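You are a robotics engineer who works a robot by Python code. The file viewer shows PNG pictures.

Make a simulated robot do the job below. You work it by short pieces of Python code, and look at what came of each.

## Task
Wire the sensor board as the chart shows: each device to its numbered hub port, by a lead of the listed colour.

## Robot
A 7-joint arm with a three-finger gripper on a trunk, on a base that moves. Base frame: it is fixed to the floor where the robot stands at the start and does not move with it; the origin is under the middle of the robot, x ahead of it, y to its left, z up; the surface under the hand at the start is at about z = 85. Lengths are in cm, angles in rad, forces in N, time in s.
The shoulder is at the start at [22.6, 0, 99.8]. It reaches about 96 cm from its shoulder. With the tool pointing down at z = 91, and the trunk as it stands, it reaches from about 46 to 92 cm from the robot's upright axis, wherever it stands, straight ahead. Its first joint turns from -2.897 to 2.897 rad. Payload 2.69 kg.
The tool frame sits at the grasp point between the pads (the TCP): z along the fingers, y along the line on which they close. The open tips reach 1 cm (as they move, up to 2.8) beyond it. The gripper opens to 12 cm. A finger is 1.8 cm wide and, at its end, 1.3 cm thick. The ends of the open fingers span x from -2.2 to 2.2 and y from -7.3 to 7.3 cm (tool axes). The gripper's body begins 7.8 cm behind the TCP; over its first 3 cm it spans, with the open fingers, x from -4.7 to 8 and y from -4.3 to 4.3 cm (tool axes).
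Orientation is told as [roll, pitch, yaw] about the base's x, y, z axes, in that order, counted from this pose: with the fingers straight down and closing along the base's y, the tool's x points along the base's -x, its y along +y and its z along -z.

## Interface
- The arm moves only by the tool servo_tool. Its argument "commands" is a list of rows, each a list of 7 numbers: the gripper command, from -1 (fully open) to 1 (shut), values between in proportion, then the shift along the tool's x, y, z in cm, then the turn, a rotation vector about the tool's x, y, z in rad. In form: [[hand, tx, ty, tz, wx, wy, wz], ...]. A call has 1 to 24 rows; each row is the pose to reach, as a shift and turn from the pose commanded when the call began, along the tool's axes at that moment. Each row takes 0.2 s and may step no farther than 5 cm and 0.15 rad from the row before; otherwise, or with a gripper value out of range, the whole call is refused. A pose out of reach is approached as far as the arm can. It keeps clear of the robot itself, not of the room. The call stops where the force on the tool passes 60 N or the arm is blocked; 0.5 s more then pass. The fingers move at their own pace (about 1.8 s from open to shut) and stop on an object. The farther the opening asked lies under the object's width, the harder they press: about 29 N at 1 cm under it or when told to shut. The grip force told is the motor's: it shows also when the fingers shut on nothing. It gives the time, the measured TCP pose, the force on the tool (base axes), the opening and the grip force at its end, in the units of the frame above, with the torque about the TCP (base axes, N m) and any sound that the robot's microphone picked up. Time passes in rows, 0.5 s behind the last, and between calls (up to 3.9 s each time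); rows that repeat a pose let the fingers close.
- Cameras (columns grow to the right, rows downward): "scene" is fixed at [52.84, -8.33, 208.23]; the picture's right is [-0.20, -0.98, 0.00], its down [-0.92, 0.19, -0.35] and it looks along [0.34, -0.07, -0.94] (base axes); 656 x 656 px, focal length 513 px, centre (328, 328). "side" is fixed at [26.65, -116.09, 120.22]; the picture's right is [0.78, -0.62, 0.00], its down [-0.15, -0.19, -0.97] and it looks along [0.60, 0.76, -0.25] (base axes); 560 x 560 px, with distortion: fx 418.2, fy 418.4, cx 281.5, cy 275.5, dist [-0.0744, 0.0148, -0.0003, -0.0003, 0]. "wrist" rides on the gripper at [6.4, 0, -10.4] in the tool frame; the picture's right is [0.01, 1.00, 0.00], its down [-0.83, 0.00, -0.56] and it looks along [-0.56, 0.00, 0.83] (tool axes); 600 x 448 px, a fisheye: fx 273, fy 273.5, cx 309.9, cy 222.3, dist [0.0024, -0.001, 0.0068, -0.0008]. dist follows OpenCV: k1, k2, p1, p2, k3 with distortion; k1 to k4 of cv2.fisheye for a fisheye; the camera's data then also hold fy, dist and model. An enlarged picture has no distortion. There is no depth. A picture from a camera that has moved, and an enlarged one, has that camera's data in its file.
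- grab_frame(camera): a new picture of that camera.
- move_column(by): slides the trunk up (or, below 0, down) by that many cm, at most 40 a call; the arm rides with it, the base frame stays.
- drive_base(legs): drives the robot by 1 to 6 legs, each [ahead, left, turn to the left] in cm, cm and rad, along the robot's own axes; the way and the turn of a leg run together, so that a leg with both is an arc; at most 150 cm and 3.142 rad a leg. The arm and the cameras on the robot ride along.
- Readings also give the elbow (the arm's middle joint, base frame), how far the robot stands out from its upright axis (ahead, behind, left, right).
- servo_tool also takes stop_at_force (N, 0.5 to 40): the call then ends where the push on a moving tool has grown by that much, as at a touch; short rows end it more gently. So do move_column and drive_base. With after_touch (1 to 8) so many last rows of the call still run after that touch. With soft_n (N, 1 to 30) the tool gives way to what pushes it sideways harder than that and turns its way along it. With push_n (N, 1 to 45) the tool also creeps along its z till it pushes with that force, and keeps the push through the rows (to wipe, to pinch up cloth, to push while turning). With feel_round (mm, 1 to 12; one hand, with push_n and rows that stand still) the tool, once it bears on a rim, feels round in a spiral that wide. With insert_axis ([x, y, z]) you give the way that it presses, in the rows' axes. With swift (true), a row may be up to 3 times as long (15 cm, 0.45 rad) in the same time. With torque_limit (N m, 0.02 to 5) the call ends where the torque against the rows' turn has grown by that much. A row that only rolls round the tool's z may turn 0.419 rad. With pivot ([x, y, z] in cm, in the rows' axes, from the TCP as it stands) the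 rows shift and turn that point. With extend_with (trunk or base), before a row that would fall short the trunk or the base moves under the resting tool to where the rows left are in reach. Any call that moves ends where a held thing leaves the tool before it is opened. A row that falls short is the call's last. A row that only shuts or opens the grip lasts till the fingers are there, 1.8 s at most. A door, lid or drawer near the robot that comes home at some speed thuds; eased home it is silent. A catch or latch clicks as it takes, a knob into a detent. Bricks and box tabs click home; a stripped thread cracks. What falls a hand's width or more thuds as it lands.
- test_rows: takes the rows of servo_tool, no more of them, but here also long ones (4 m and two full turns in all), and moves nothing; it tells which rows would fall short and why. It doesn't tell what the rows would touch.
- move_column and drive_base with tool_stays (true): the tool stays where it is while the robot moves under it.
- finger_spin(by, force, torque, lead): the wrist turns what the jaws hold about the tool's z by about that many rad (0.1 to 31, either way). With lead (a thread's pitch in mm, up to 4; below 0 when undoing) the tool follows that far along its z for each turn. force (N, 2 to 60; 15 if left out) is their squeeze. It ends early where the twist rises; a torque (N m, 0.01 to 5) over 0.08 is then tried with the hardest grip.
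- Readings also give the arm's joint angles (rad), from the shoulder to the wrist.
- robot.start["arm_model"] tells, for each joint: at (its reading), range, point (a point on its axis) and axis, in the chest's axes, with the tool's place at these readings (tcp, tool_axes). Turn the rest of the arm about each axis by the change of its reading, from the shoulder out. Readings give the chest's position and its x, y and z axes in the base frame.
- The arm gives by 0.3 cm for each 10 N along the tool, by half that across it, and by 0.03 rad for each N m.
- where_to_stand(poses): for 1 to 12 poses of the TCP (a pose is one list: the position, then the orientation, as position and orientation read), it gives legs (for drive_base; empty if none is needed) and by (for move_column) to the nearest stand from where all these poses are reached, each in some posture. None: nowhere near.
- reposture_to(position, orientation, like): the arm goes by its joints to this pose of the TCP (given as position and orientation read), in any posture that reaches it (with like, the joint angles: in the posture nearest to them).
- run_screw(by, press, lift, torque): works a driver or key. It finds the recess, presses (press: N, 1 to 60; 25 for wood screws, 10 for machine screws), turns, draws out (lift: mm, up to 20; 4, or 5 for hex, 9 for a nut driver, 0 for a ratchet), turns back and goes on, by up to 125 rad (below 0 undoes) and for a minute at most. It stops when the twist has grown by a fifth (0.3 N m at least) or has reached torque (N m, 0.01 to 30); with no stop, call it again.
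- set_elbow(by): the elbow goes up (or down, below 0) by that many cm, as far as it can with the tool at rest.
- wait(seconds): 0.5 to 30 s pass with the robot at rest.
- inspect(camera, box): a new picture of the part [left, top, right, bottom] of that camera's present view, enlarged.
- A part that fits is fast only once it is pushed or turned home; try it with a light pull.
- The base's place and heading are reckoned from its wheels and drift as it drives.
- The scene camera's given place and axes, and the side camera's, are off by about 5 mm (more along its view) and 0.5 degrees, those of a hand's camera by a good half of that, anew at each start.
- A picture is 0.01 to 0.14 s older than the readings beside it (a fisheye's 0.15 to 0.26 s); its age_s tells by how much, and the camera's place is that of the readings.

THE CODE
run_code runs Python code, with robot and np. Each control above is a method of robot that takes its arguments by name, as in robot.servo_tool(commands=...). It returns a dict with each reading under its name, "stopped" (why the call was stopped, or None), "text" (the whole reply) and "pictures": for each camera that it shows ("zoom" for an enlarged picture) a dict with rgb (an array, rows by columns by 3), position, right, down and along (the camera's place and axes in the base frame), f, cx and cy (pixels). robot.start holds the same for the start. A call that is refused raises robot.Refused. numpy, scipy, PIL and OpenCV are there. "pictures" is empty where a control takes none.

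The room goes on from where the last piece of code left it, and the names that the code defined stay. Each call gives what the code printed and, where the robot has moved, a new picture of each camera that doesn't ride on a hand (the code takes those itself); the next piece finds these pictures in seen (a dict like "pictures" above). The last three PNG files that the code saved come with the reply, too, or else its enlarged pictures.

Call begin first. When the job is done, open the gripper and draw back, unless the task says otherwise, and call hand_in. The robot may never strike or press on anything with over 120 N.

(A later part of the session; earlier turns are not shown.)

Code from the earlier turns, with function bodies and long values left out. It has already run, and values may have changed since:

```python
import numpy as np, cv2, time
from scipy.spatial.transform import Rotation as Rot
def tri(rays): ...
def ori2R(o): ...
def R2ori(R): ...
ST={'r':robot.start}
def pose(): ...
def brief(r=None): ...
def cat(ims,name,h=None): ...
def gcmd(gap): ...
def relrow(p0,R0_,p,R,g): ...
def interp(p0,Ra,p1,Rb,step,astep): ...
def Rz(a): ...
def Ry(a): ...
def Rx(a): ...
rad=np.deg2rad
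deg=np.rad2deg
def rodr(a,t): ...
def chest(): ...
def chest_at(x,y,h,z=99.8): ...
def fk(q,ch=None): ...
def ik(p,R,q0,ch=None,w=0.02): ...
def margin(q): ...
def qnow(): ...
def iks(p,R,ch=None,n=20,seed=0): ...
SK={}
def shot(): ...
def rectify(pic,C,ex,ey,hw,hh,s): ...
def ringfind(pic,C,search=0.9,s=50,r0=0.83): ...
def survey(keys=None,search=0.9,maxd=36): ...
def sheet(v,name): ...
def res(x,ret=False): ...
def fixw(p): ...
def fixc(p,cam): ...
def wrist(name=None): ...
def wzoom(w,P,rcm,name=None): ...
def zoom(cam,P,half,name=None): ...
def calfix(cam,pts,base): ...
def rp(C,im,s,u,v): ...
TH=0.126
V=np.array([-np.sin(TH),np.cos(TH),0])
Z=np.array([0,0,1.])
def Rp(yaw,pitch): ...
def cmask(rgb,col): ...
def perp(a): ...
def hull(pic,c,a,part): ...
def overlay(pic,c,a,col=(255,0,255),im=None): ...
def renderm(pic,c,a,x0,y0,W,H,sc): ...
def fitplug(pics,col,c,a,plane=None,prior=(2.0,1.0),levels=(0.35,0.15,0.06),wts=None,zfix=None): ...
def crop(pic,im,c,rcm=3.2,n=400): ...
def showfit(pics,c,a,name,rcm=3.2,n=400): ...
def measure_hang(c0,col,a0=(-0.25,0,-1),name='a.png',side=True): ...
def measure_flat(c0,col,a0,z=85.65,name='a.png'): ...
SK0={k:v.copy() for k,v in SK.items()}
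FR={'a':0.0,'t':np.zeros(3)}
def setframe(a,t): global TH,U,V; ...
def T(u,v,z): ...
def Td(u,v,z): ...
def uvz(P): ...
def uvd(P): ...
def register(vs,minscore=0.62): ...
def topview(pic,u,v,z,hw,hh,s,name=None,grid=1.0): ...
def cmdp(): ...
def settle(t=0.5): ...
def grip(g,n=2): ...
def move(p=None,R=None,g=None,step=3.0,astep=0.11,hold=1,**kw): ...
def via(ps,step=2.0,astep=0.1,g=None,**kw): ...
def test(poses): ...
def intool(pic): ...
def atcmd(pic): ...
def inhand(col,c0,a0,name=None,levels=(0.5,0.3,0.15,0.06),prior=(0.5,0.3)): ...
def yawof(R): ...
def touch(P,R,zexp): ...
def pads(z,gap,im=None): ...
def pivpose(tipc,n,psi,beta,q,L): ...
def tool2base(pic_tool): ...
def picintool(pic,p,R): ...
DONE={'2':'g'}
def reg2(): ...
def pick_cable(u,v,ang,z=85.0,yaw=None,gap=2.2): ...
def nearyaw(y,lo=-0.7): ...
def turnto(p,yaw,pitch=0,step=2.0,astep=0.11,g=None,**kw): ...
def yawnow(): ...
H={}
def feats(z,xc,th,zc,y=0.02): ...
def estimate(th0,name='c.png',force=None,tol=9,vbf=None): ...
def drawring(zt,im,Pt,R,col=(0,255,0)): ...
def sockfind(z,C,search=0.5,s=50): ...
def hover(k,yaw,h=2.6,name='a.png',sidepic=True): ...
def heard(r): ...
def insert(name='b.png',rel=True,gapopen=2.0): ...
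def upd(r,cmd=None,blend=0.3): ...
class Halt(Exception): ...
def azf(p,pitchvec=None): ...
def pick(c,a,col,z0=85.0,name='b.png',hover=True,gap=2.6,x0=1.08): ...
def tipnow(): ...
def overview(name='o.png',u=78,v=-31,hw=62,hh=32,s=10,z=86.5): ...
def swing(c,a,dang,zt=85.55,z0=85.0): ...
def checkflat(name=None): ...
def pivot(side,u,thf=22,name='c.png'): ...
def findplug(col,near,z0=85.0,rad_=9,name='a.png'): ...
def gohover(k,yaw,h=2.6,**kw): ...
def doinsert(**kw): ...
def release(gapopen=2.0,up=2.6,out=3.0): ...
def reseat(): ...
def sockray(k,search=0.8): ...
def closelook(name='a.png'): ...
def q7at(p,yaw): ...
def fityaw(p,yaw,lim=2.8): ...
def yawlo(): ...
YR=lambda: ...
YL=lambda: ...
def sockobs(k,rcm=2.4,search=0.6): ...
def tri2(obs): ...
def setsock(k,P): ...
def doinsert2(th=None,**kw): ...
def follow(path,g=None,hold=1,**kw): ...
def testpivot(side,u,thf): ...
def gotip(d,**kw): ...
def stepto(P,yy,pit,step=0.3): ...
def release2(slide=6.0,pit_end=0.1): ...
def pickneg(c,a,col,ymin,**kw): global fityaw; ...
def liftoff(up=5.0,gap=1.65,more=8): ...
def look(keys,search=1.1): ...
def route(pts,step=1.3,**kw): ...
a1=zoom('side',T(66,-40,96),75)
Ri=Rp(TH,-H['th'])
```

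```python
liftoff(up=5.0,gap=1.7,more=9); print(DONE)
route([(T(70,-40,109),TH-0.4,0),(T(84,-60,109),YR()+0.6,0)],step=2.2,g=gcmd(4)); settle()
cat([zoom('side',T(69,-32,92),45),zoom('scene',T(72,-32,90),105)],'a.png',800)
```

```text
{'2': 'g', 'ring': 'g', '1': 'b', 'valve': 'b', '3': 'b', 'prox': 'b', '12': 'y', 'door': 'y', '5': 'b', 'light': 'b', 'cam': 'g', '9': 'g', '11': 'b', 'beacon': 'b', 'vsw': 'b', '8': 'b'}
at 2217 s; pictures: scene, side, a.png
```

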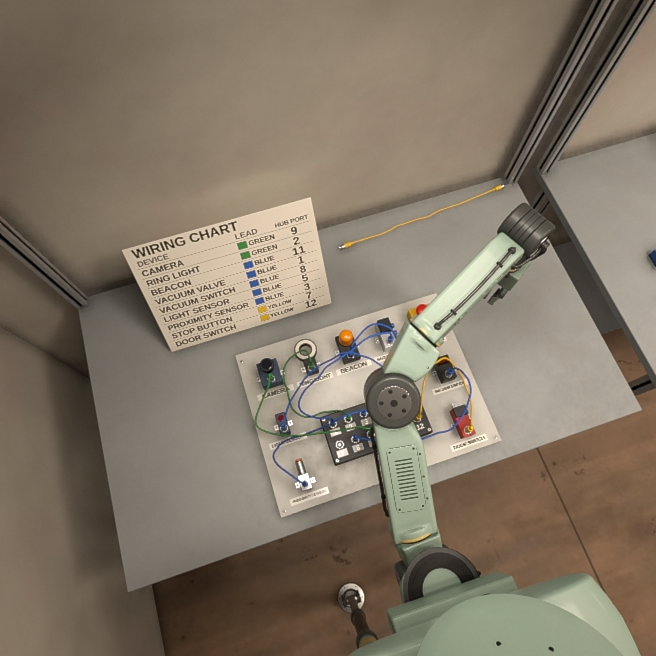

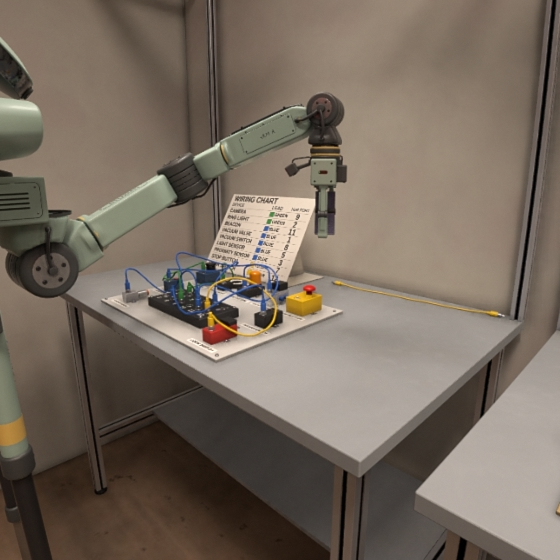

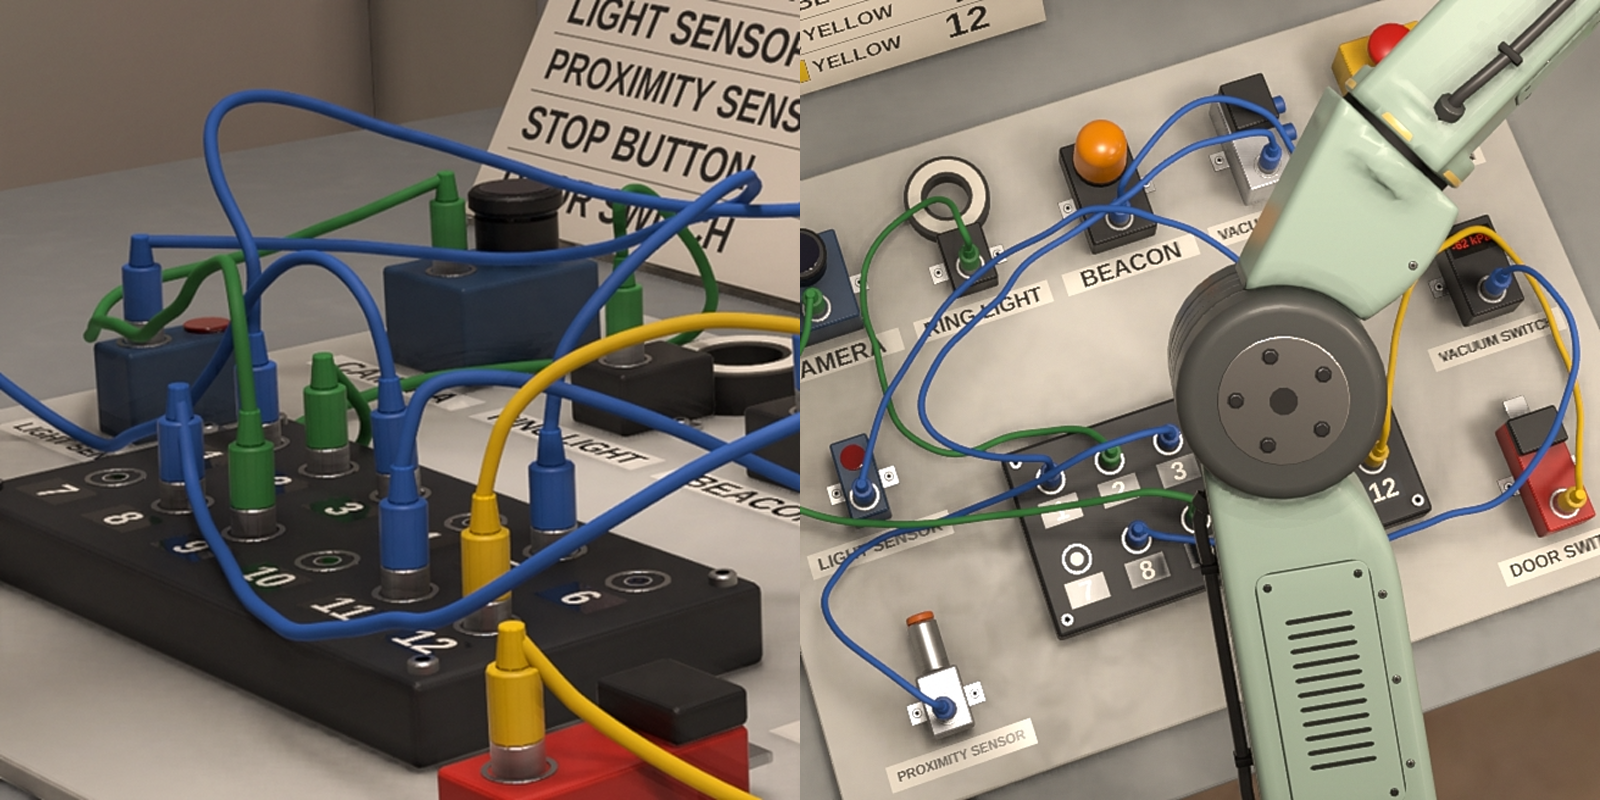

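```python
route([(T(76,-52,109),YR()+0.6,0)],step=2.2)
r=robot.drive_base(legs=[[0,-15.0,0],[7.2,0,0]]); upd(r); print(r['stopped'])
b=np.array(r['robot x, y, heading']); print(b,uvz([b[0],b[1],0]), uvz(pose()[0]))
obsR=[]
route([(T(84,-54,106),TH,0)],step=2.2,g=gcmd(6)); w1=look(['stop'])
route([(T(74,-40,108),TH,0)],step=2.2); w2=look(['10','4','6'])
cat([w1,w2],'a.png')
```

```text
None
[ 24.03  -40.24    0.107] [ 18.588 -43.67    0.   ] [ 82.869 -67.094 109.01 ]
stop (339, 136) [0.035 0.419] 0.75
10 (378, 45) [-0.085  0.273] 0.93
4 (375, 90) [-0.08   0.313] 0.93
6 (304, 87) [-0.021  0.305] 0.9
at 2227 s; pictures: scene, side, a.png
```

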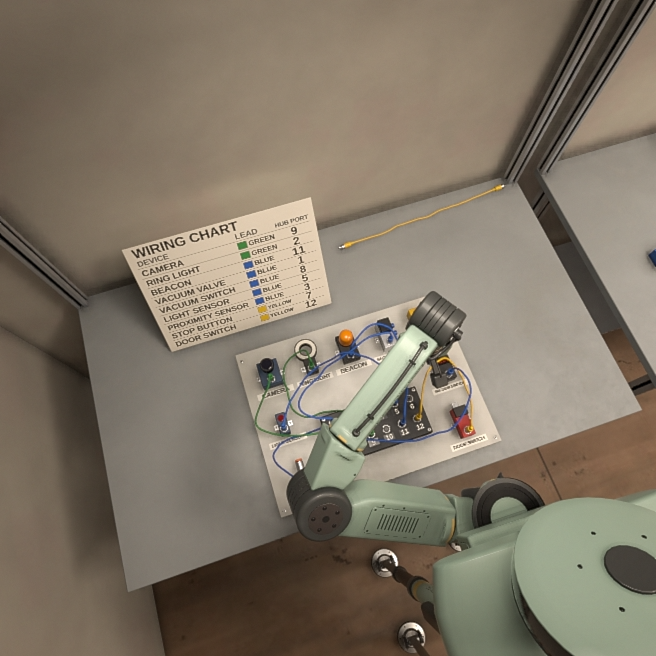

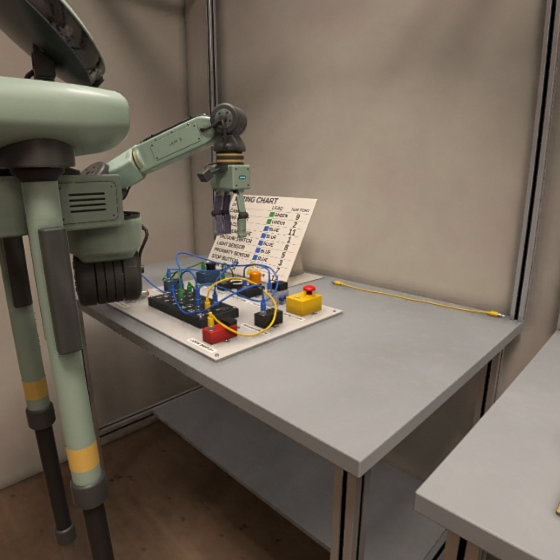

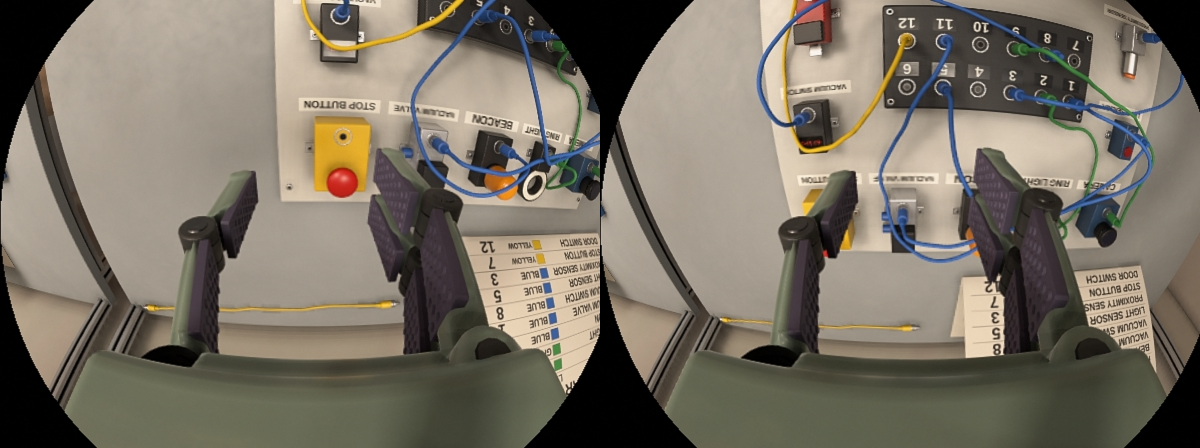

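```python
def refit(obs,da):
    A=np.array([SK0[k][:2] for k,_ in obs]); B=np.array([P[:2] for _,P in obs]); an=FR['a']+da
    t=B.mean(0)-Rz(an)[:2,:2]@A.mean(0); setframe(an,[t[0],t[1],0])
    print('frame',an,t,[np.round(uvd(P-SK[k])[:2],2).tolist() for k,P in obs])
refit(obsR,0.005)
route([(T(88,-50,107),YR()+0.6,0),(T(106,-50,98),YR(),0)],step=2.2,g=gcmd(0.45)); settle()
al=rad(17); Rr=Rot.from_rotvec(-al*V).as_matrix()@Rp(YR(),0)
print(uvd(Rr[:,2]),test([(T(117.8,-48,94),Rr),(T(117.8,-48,88.0),Rr),(T(104,-50,88.0),Rr)])['text'])
move(T(114,-48.5,95),Rr,step=1.0,astep=0.05); move(T(117.8,-48,91.5),Rr,step=0.8,stop_at_force=6); settle(); print(qnow(),uvz(np.array(ST['r']['elbow'])))
w=wrist(); zw=atcmd(wzoom(w,T(116,-46,85.2),6)); im=topview(zw,116,-46,85.2,6,6,40)
cat([im,w,zoom('side',T(117,-48,88),30)],'a.png',480)
```

```text
frame 0.009337760811494674 [-0.305  0.577] [[0.01, 0.03], [-0.02, -0.02], [-0.01, -0.0], [0.01, -0.01]]
[ 0.292  0.    -0.956] every row is in reach
[-0.311  1.714  1.487  0.663 -1.48  -1.457  1.185] [ 76.555 -37.65  107.75 ]
at 2238 s; pictures: scene, side, a.png
```

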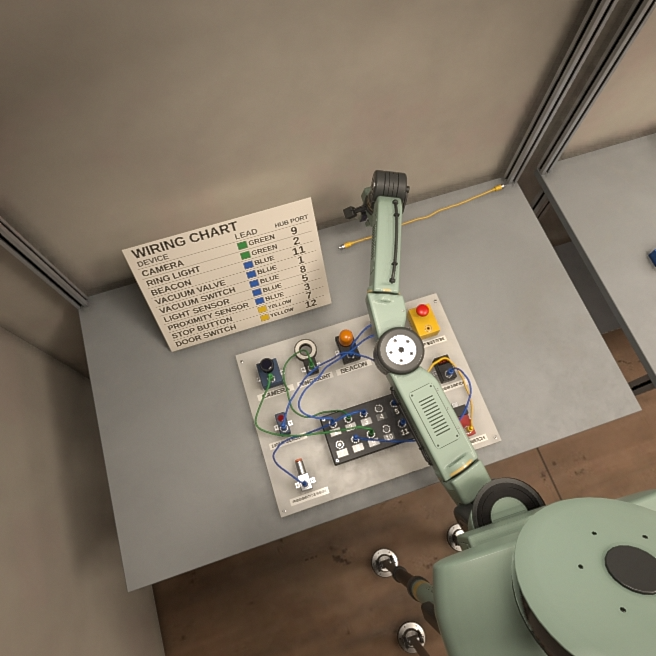

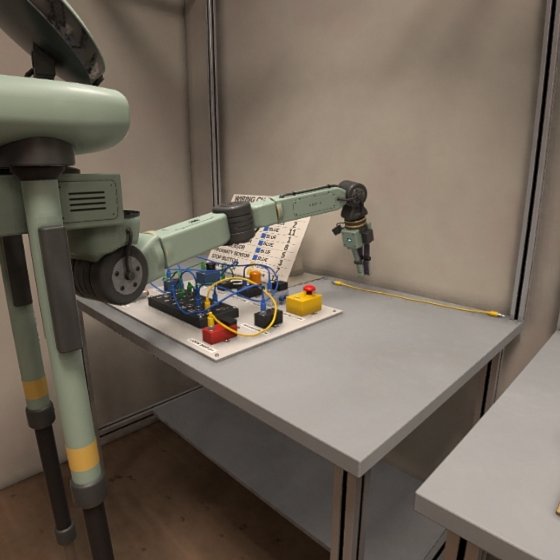

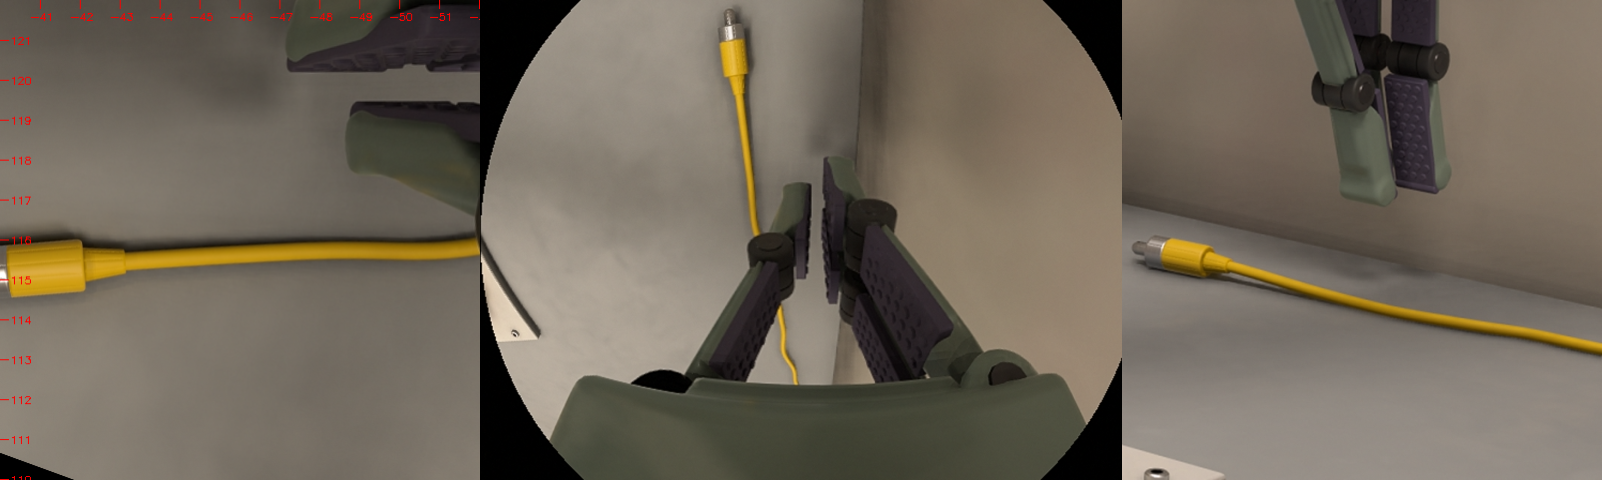

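```python
import inspect as _i
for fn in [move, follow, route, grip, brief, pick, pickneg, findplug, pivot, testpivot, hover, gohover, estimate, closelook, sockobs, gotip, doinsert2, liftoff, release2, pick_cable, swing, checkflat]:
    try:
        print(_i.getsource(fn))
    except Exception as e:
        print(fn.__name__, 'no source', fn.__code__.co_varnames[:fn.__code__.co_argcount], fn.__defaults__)
r=robot.wait(seconds=0.5)
print(r['text'])
```

```text
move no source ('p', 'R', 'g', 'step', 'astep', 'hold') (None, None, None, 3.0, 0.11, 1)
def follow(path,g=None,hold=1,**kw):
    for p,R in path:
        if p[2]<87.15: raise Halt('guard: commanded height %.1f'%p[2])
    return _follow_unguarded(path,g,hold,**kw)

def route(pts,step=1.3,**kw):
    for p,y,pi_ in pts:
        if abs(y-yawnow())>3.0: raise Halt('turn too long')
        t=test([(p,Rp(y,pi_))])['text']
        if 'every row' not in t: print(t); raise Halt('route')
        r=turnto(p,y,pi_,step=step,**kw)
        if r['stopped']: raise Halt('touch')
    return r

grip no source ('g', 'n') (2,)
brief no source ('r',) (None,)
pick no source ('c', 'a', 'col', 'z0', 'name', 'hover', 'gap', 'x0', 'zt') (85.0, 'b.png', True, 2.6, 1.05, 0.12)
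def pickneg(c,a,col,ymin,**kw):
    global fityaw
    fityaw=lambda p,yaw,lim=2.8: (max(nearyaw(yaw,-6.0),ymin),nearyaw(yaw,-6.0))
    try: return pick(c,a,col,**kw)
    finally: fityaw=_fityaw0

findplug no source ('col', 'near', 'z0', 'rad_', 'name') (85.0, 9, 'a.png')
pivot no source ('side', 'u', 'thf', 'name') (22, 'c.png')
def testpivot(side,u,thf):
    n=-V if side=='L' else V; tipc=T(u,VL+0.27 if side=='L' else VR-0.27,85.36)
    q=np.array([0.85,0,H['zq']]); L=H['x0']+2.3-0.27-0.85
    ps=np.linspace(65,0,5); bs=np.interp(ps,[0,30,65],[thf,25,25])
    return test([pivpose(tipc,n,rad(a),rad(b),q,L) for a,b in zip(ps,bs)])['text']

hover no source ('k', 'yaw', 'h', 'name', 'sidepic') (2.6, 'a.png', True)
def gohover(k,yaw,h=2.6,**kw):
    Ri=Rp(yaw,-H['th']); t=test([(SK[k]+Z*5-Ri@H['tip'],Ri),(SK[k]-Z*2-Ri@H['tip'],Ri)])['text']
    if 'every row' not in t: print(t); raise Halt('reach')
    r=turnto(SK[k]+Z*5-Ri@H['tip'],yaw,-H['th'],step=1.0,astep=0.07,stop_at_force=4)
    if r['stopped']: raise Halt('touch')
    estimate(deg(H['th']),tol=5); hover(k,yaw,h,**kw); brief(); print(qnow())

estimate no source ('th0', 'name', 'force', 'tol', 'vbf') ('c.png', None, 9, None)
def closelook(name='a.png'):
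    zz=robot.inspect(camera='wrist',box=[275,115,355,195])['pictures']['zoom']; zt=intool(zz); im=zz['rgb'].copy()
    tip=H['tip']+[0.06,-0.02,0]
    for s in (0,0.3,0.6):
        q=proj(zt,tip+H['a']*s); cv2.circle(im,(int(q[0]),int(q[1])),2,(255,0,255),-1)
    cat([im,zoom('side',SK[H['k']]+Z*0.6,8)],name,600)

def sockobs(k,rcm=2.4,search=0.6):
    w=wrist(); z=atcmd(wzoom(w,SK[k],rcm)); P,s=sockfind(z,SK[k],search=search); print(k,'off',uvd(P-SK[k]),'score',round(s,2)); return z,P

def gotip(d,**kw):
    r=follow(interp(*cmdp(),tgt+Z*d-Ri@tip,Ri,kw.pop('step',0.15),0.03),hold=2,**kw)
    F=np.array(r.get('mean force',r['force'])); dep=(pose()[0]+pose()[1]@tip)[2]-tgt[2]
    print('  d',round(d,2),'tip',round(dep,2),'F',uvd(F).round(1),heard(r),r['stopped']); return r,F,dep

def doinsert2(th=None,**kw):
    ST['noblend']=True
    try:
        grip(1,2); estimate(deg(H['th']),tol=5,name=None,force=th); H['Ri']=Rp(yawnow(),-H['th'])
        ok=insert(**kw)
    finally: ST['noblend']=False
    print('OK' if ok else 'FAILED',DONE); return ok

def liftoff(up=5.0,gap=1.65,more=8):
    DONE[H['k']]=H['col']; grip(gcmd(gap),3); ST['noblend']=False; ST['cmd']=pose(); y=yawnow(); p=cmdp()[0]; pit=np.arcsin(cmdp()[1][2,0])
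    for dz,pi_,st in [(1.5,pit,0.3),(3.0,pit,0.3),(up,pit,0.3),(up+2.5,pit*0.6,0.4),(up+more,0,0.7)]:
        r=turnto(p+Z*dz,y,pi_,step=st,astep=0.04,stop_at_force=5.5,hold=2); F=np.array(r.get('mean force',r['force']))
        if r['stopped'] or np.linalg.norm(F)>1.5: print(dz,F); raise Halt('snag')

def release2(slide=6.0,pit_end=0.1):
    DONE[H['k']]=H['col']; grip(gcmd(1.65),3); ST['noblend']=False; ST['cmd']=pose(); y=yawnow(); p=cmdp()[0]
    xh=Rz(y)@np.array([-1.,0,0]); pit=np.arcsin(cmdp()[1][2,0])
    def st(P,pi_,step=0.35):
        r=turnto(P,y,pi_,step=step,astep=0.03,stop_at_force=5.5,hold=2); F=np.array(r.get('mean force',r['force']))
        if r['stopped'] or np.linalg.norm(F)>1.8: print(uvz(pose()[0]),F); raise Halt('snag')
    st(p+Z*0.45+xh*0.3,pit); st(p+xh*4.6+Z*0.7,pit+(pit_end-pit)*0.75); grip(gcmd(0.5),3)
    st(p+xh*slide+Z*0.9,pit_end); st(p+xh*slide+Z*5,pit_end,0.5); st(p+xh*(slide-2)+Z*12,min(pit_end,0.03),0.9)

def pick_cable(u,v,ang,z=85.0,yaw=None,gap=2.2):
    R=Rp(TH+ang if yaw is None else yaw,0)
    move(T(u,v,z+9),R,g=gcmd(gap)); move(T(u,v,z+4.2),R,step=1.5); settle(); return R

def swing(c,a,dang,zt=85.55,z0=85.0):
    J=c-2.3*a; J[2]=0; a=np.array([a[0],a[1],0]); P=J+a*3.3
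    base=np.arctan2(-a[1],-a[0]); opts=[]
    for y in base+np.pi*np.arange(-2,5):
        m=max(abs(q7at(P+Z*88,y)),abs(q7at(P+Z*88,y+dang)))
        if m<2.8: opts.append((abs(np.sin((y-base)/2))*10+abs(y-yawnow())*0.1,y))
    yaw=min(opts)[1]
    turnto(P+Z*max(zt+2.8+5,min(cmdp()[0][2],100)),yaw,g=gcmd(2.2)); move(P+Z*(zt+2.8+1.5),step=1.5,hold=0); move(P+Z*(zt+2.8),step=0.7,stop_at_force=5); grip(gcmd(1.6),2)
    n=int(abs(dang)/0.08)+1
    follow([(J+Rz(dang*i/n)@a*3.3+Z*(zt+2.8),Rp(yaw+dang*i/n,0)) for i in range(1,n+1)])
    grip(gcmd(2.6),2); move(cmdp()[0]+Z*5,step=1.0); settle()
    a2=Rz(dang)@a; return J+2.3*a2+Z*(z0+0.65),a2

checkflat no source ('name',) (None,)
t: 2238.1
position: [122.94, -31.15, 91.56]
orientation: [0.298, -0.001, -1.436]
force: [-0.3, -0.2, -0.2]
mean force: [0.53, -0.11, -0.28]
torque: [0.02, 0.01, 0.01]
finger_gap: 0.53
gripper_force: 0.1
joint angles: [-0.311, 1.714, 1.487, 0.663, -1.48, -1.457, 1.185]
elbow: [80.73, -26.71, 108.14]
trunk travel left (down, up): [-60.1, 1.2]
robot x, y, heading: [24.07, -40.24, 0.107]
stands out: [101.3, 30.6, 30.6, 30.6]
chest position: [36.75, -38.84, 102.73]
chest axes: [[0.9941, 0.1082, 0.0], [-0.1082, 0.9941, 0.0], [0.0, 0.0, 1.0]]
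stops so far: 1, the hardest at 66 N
at 2238 s; pictures: scene, side
```

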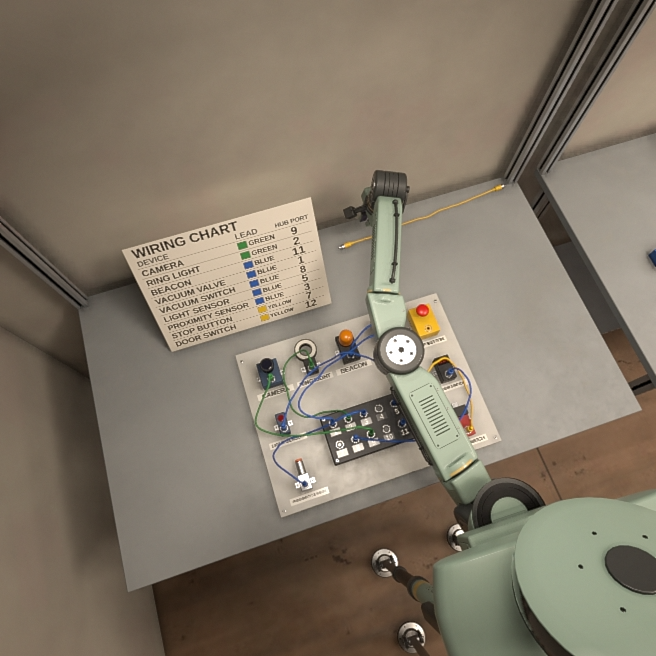

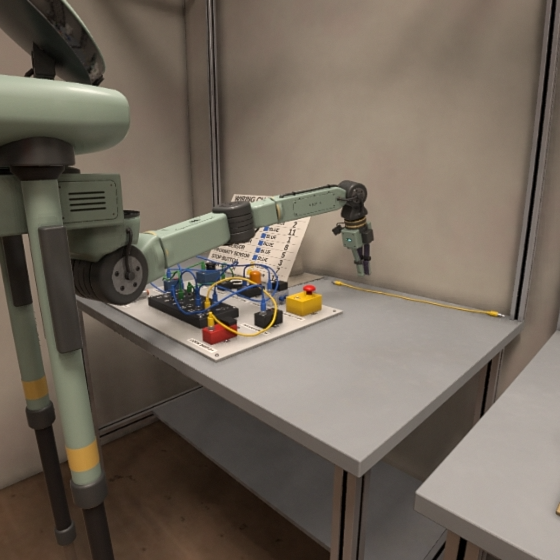

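```python
print(uvz(pose()[0]), uvz(cmdp()[0]))
for z in [90,89,88.6,88.35,88.2,88.1,88.0]:
    r=move(T(117.8,-48,z),Rr,step=0.4,hold=2,stop_at_force=6)
    F=np.array(r.get('mean force',r['force']))
    print(z,uvz(pose()[0]).round(2),uvd(F).round(1),r['stopped'])
    if F[2]>1.0 or r['stopped']: break
w=wrist()
cat([wzoom(w,T(117,-48,85.3),6),zoom('side',T(117,-48,86),12)],'a.png',600)
```

```text
[117.839 -48.056  91.55 ] [117.811 -48.025  91.511]
90 [117.87 -48.01  90.13] [-0.1  0.3 -0.3] None
89 [117.87 -47.99  89.07] [-0.  -0.2  0. ] None
88.6 [117.88 -48.06  88.64] [-0.4 -0.1 -0.1] None
88.35 [117.77 -48.09  88.49] [-0.1 -0.2 -0.2] None
88.2 [117.87 -47.92  88.18] [ 0.   0.5 -0.1] None
88.1 [117.94 -48.    88.31] [ 0.1 -0.1 -0.1] None
88.0 [117.76 -48.05  88.05] [0.4 0.1 0.2] None
at 2245 s; pictures: scene, side, a.png
```

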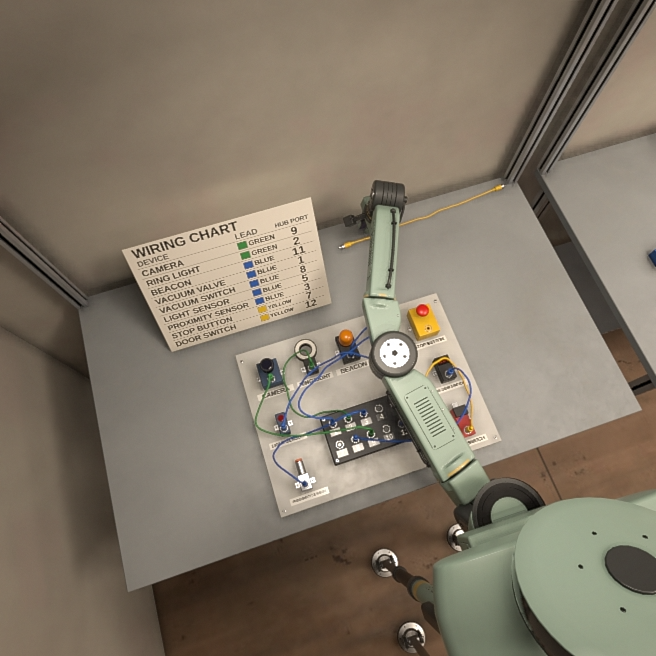

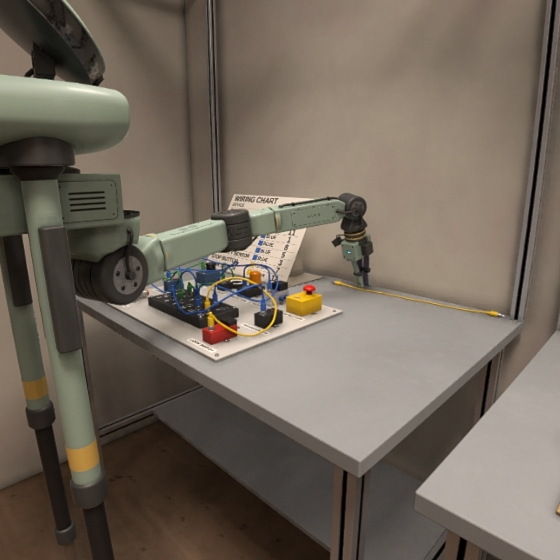

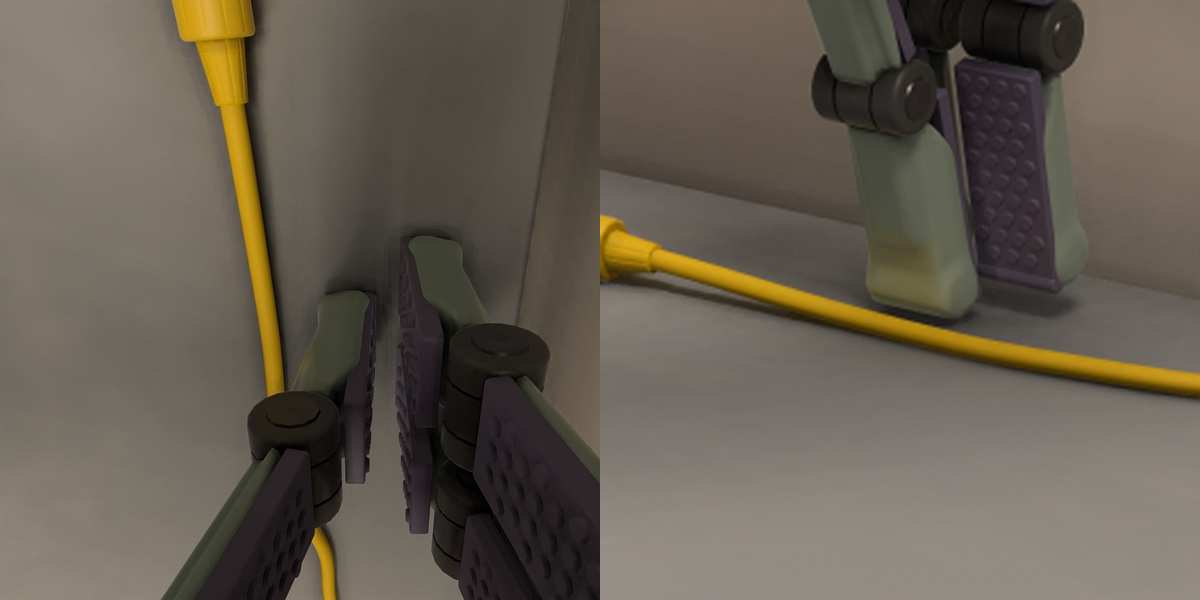

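```python
for z in [87.92,87.85,87.78,87.7]:
    r=move(T(117.8,-48,z),Rr,step=0.4,hold=3,stop_at_force=6)
    F=np.array(r.get('mean force',r['force']))
    print(z,uvz(pose()[0]).round(2),uvd(F).round(1),r['stopped'])
    if F[2]>1.0 or r['stopped']: break
zr=z+0.1
r=move(T(114,-48.3,zr),Rr,step=0.4,hold=2,stop_at_force=7)
print(uvz(pose()[0]).round(2),uvd(np.array(r.get('mean force',r['force']))).round(1),r['stopped'])
w=wrist()
cat([wzoom(w,T(113,-48,85.3),8),zoom('side',T(113,-48,86),16)],'a.png',600)
```

```text
87.92 [117.81 -48.    88.05] [0.1 0.  0.2] None
87.85 [117.79 -48.02  88.  ] [ 0.3 -0.2  1.2] None
[113.94 -48.42  87.84] [-0.2  0.1 -0.1] None
at 2250 s; pictures: scene, side, a.png
```

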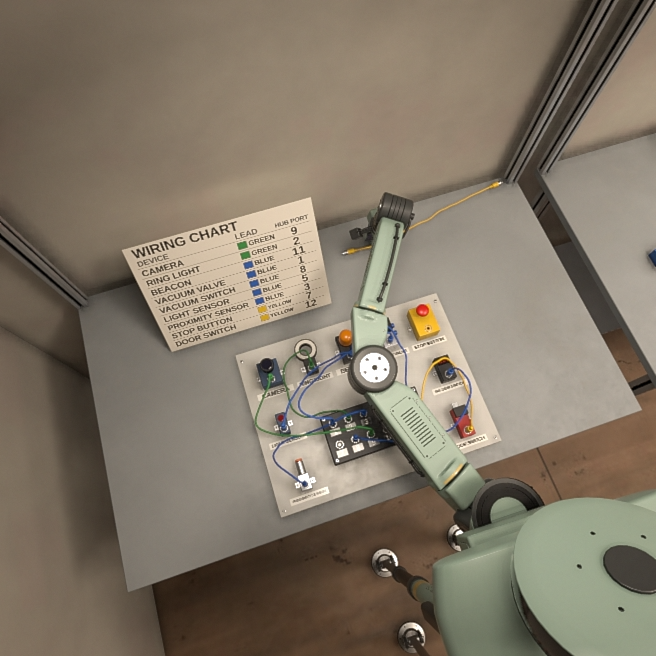

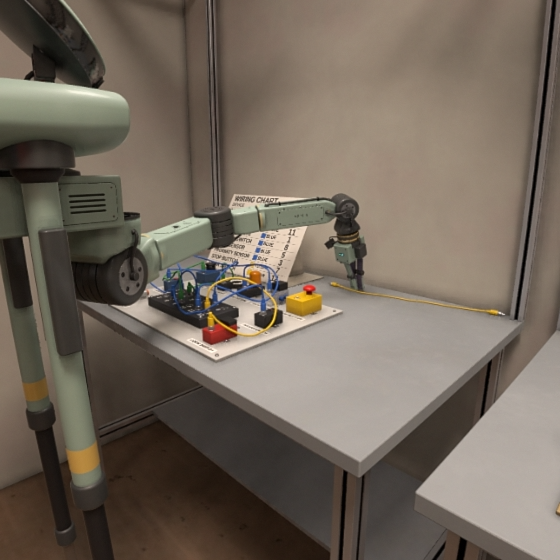

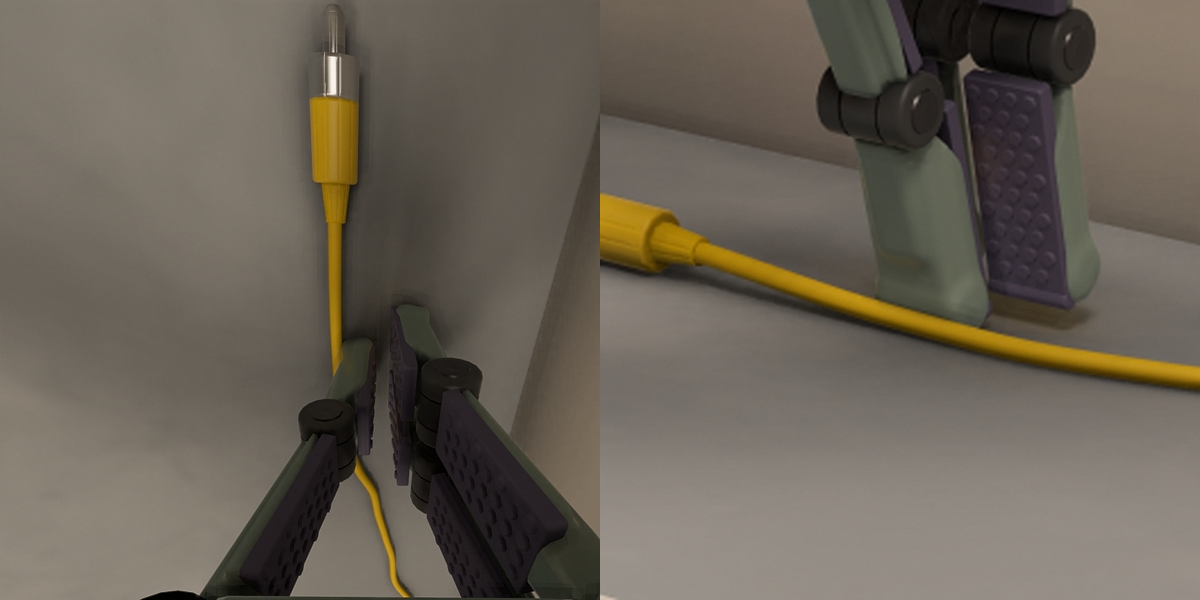

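```python
for u,v in [(111,-48.6),(108,-49),(105,-49.5),(103,-50)]:
    r=move(T(u,v,zr),Rr,step=0.5,hold=2,stop_at_force=7)
    print(uvz(pose()[0]).round(2),uvd(np.array(r.get('mean force',r['force']))).round(1),r['stopped'],uvz(np.array(r['elbow'])).round(1))
    if r['stopped']: break
w=wrist()
cat([wzoom(w,T(104,-48,85.3),10),zoom('side',T(100,-48,90),35)],'a.png',700)
```

```text
[111.01 -48.51  87.99] [-0.1 -0.2 -0.7] None [ 73.9 -28.8 106.5]
[108.01 -48.96  87.99] [-0.2 -0.1  0.4] None [ 72.9 -26.7 107. ]
[104.96 -49.5   87.86] [-0.1 -0.1  0.4] None [ 71.3 -25.1 107.6]
[103.1  -50.08  87.86] [-0.1  0.3  0.1] None [ 71.3 -24.2 107.3]
at 2257 s; pictures: scene, side, a.png
```

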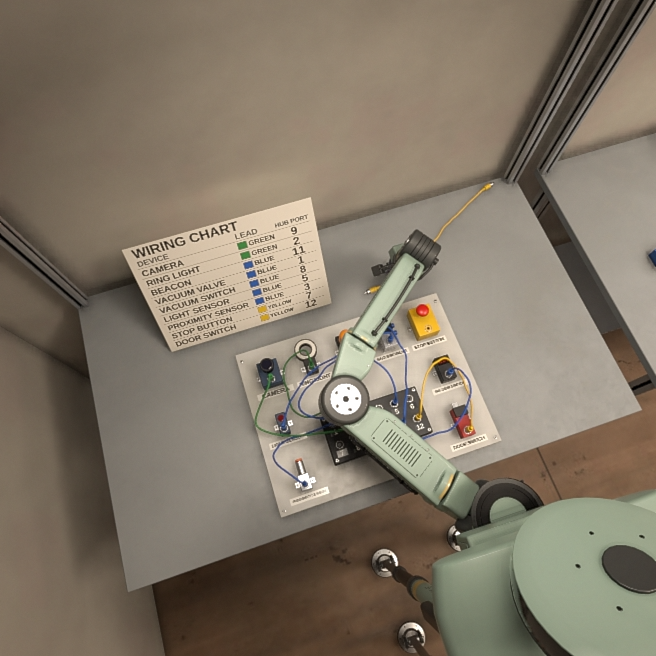

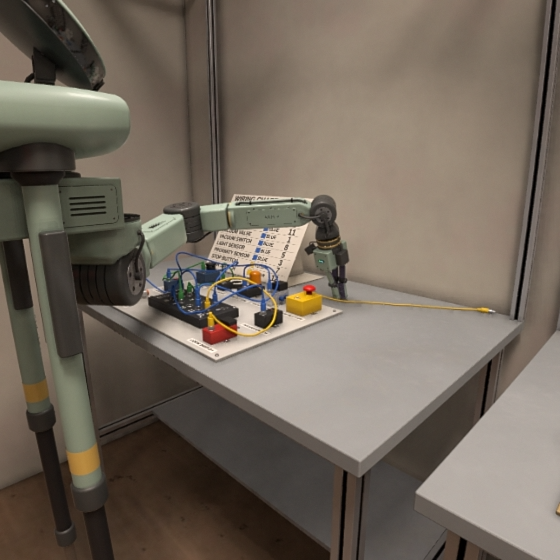

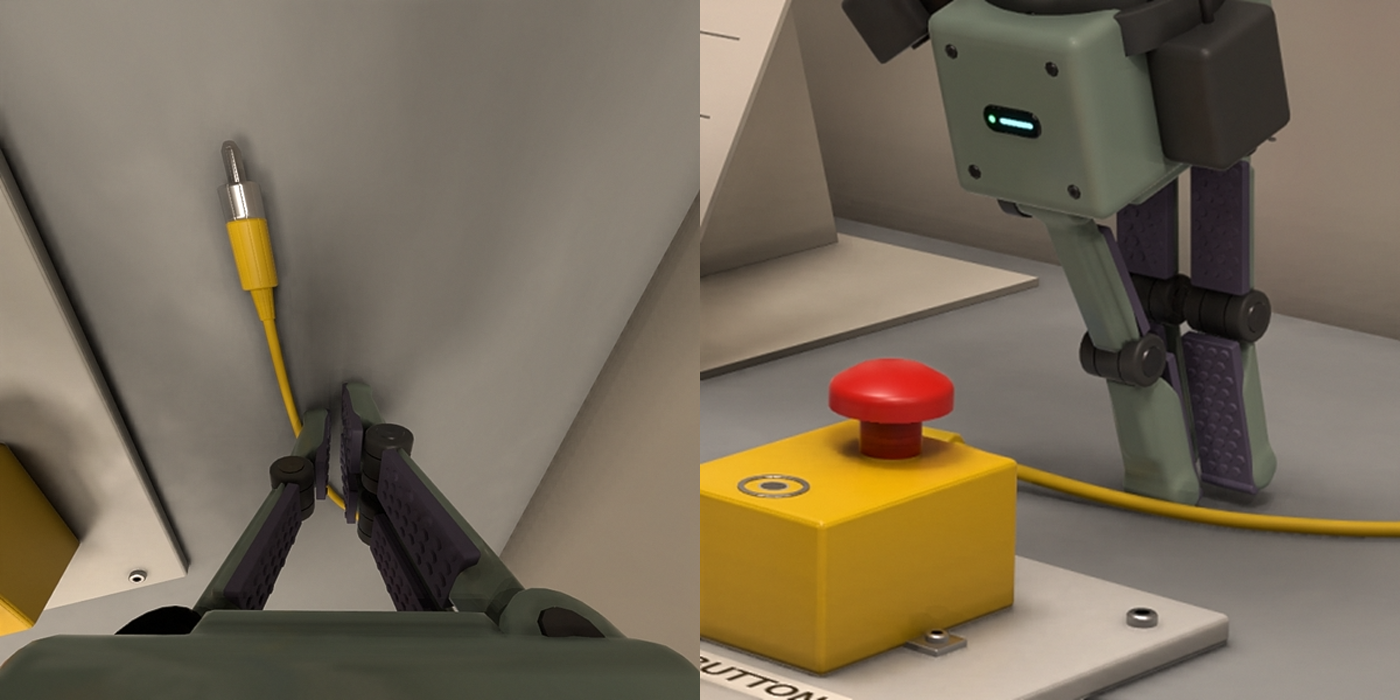

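```python
move(T(103.8,-50,zr+0.3),Rr,step=0.4,stop_at_force=7)
move(T(103.8,-50,94),Rr,step=0.8,stop_at_force=7)
print(test([(T(102,-47,97),Rp(YR(),0))])['text'])
r=move(T(102,-47,97),Rp(YR(),0),step=0.8,astep=0.05,stop_at_force=7); brief(r); settle()
print(yawnow(),qnow())
c,a=findplug('y',T(101.5,-42,85.6),rad_=7)
print(uvz(c),uvd(a))
```

```text
every row is in reach
t 2263.4 p [107.13, -32.21, 96.93] o [0.0, 0.004, -1.436] F [-0.5, -0.1, -0.1] T [0.01, 0.01, -0.01] gap 0.53 gf 0.0 stop None
-1.4356318245105522 [-0.611  1.82   1.419  1.215 -1.752 -1.799  0.901]
found [100.579 -42.587  85.65 ] [-0.241  0.971 -0.002] [0.95]
[100.579 -42.587  85.65 ] [-0.241  0.971 -0.002]
at 2264 s; pictures: scene, side, a.png
```

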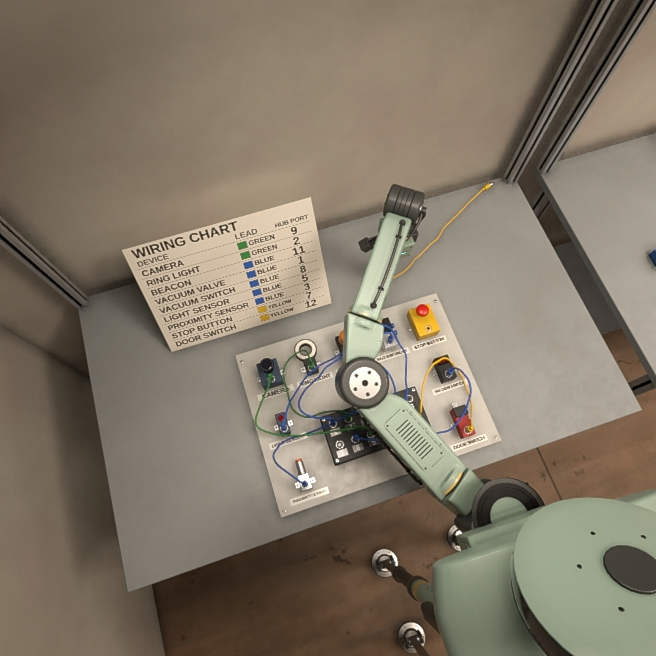

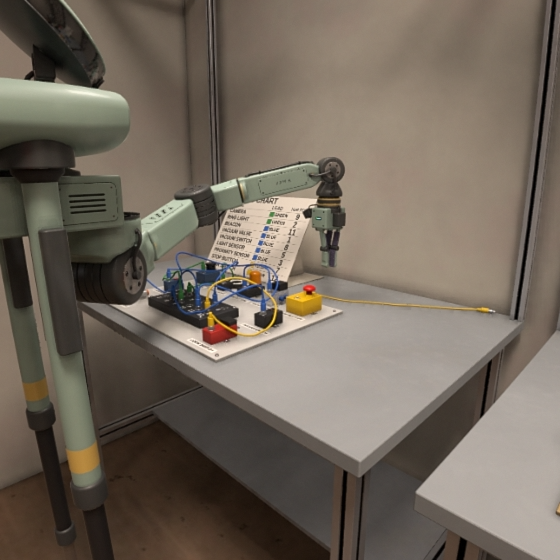

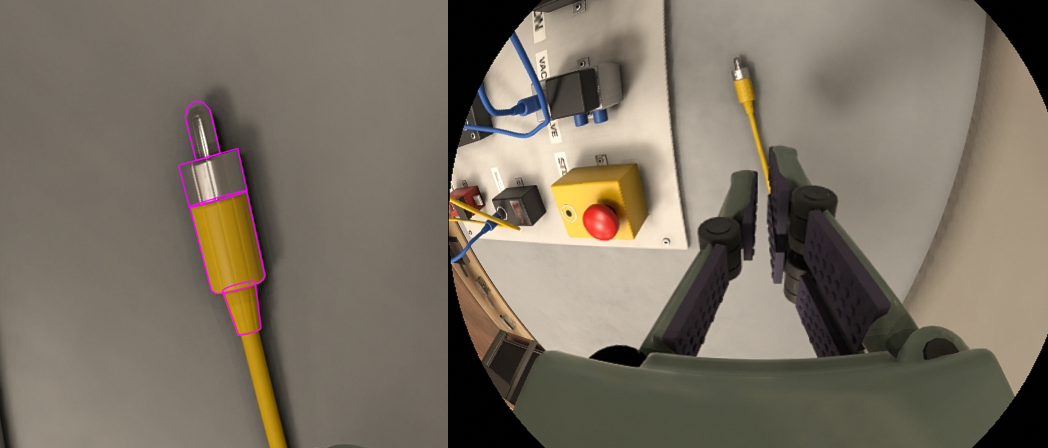

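```python
yaw=np.arctan2(-a[1],-a[0]); P=c-1.05*a; P[2]=87.9
t=test([(P+Z*4,Rp(yaw,0)),(P,Rp(yaw,0))])['text']; print(yaw,t)
if 'every row' in t:
    out=pick(c,a,'y'); print(out)
    brief(); print(H)
```

```text
-1.1923196896120374 every row is in reach
flat [100.571 -42.562  85.649] [-0.243  0.97  -0.003] [0.92]
zq 2.27 gap 1.27 gf 5.8 [0.08, 0.21, -0.11] yaw off 0.0
in hand [ 1.946 -0.015  2.276] [ 0.997 -0.077 -0.002] [0.72] gap 1.06
Traceback (most recent call last):
  File "code212", line 5, in <module>
    out=pick(c,a,'y'); print(out)
Halt: grip check
at 2272 s; pictures: scene, side, b.png
```

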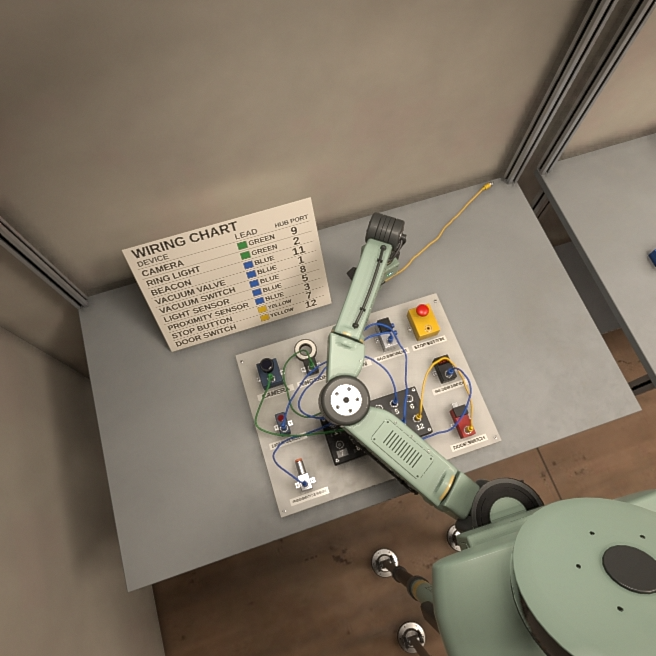

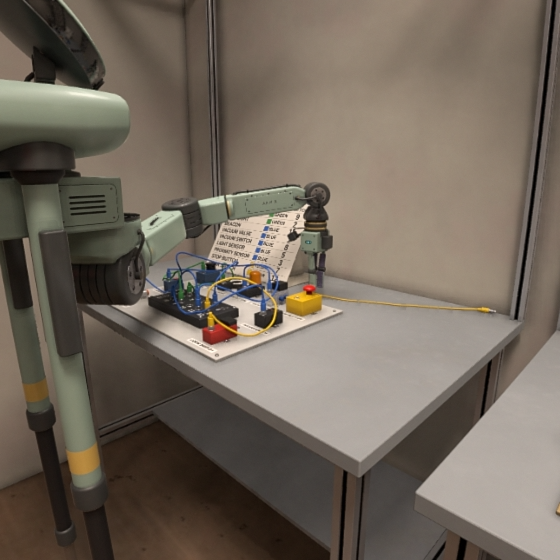

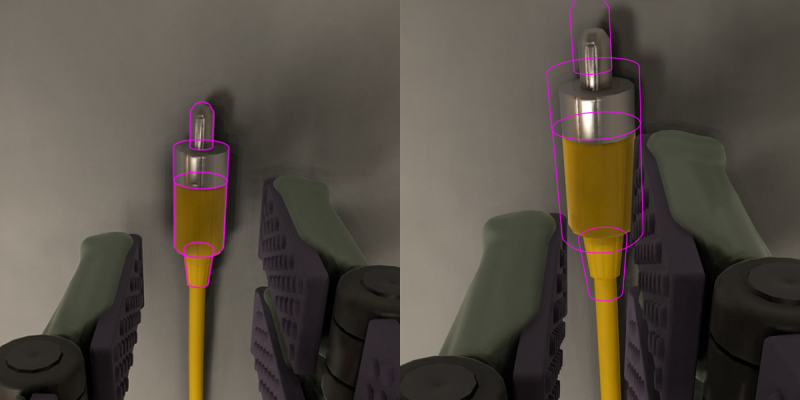

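```python
print(uvz(pose()[0]), uvz(cmdp()[0]))
w=wrist(); z1=wzoom(w,c,4)
grip(gcmd(2.6),2)
move(cmdp()[0]+Z*2,step=1.0); settle()
c,a=findplug('y',c,rad_=4,name='b.png')
cat([z1,zoom('side',c+Z*2,12)],'a.png',600)
print(H)
import dis
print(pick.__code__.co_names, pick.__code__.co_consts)
```

```text
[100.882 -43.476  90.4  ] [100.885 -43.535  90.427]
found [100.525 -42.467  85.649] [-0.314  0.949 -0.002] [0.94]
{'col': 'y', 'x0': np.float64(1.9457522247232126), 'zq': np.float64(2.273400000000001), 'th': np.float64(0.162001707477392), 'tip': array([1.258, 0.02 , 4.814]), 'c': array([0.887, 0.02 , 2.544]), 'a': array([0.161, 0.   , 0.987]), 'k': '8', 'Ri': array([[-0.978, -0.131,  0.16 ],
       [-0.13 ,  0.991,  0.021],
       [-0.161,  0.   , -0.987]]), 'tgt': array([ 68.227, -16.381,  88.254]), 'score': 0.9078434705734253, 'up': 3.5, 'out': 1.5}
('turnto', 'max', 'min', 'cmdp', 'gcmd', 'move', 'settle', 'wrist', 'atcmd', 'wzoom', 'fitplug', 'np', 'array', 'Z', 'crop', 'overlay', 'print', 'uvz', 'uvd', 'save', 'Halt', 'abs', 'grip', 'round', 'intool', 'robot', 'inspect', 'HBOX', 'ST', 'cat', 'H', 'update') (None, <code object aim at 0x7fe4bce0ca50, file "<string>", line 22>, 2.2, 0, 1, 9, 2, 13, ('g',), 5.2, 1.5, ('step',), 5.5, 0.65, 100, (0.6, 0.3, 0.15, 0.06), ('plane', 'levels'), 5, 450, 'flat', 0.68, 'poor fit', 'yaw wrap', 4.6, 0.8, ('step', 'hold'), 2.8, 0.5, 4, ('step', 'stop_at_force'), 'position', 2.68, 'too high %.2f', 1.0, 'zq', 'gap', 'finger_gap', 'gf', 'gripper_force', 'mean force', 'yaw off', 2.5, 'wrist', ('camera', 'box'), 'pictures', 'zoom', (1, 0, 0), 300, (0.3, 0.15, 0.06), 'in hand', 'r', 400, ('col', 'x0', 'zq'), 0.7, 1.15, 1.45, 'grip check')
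at 2274 s; pictures: scene, side, b.png, a.png
```

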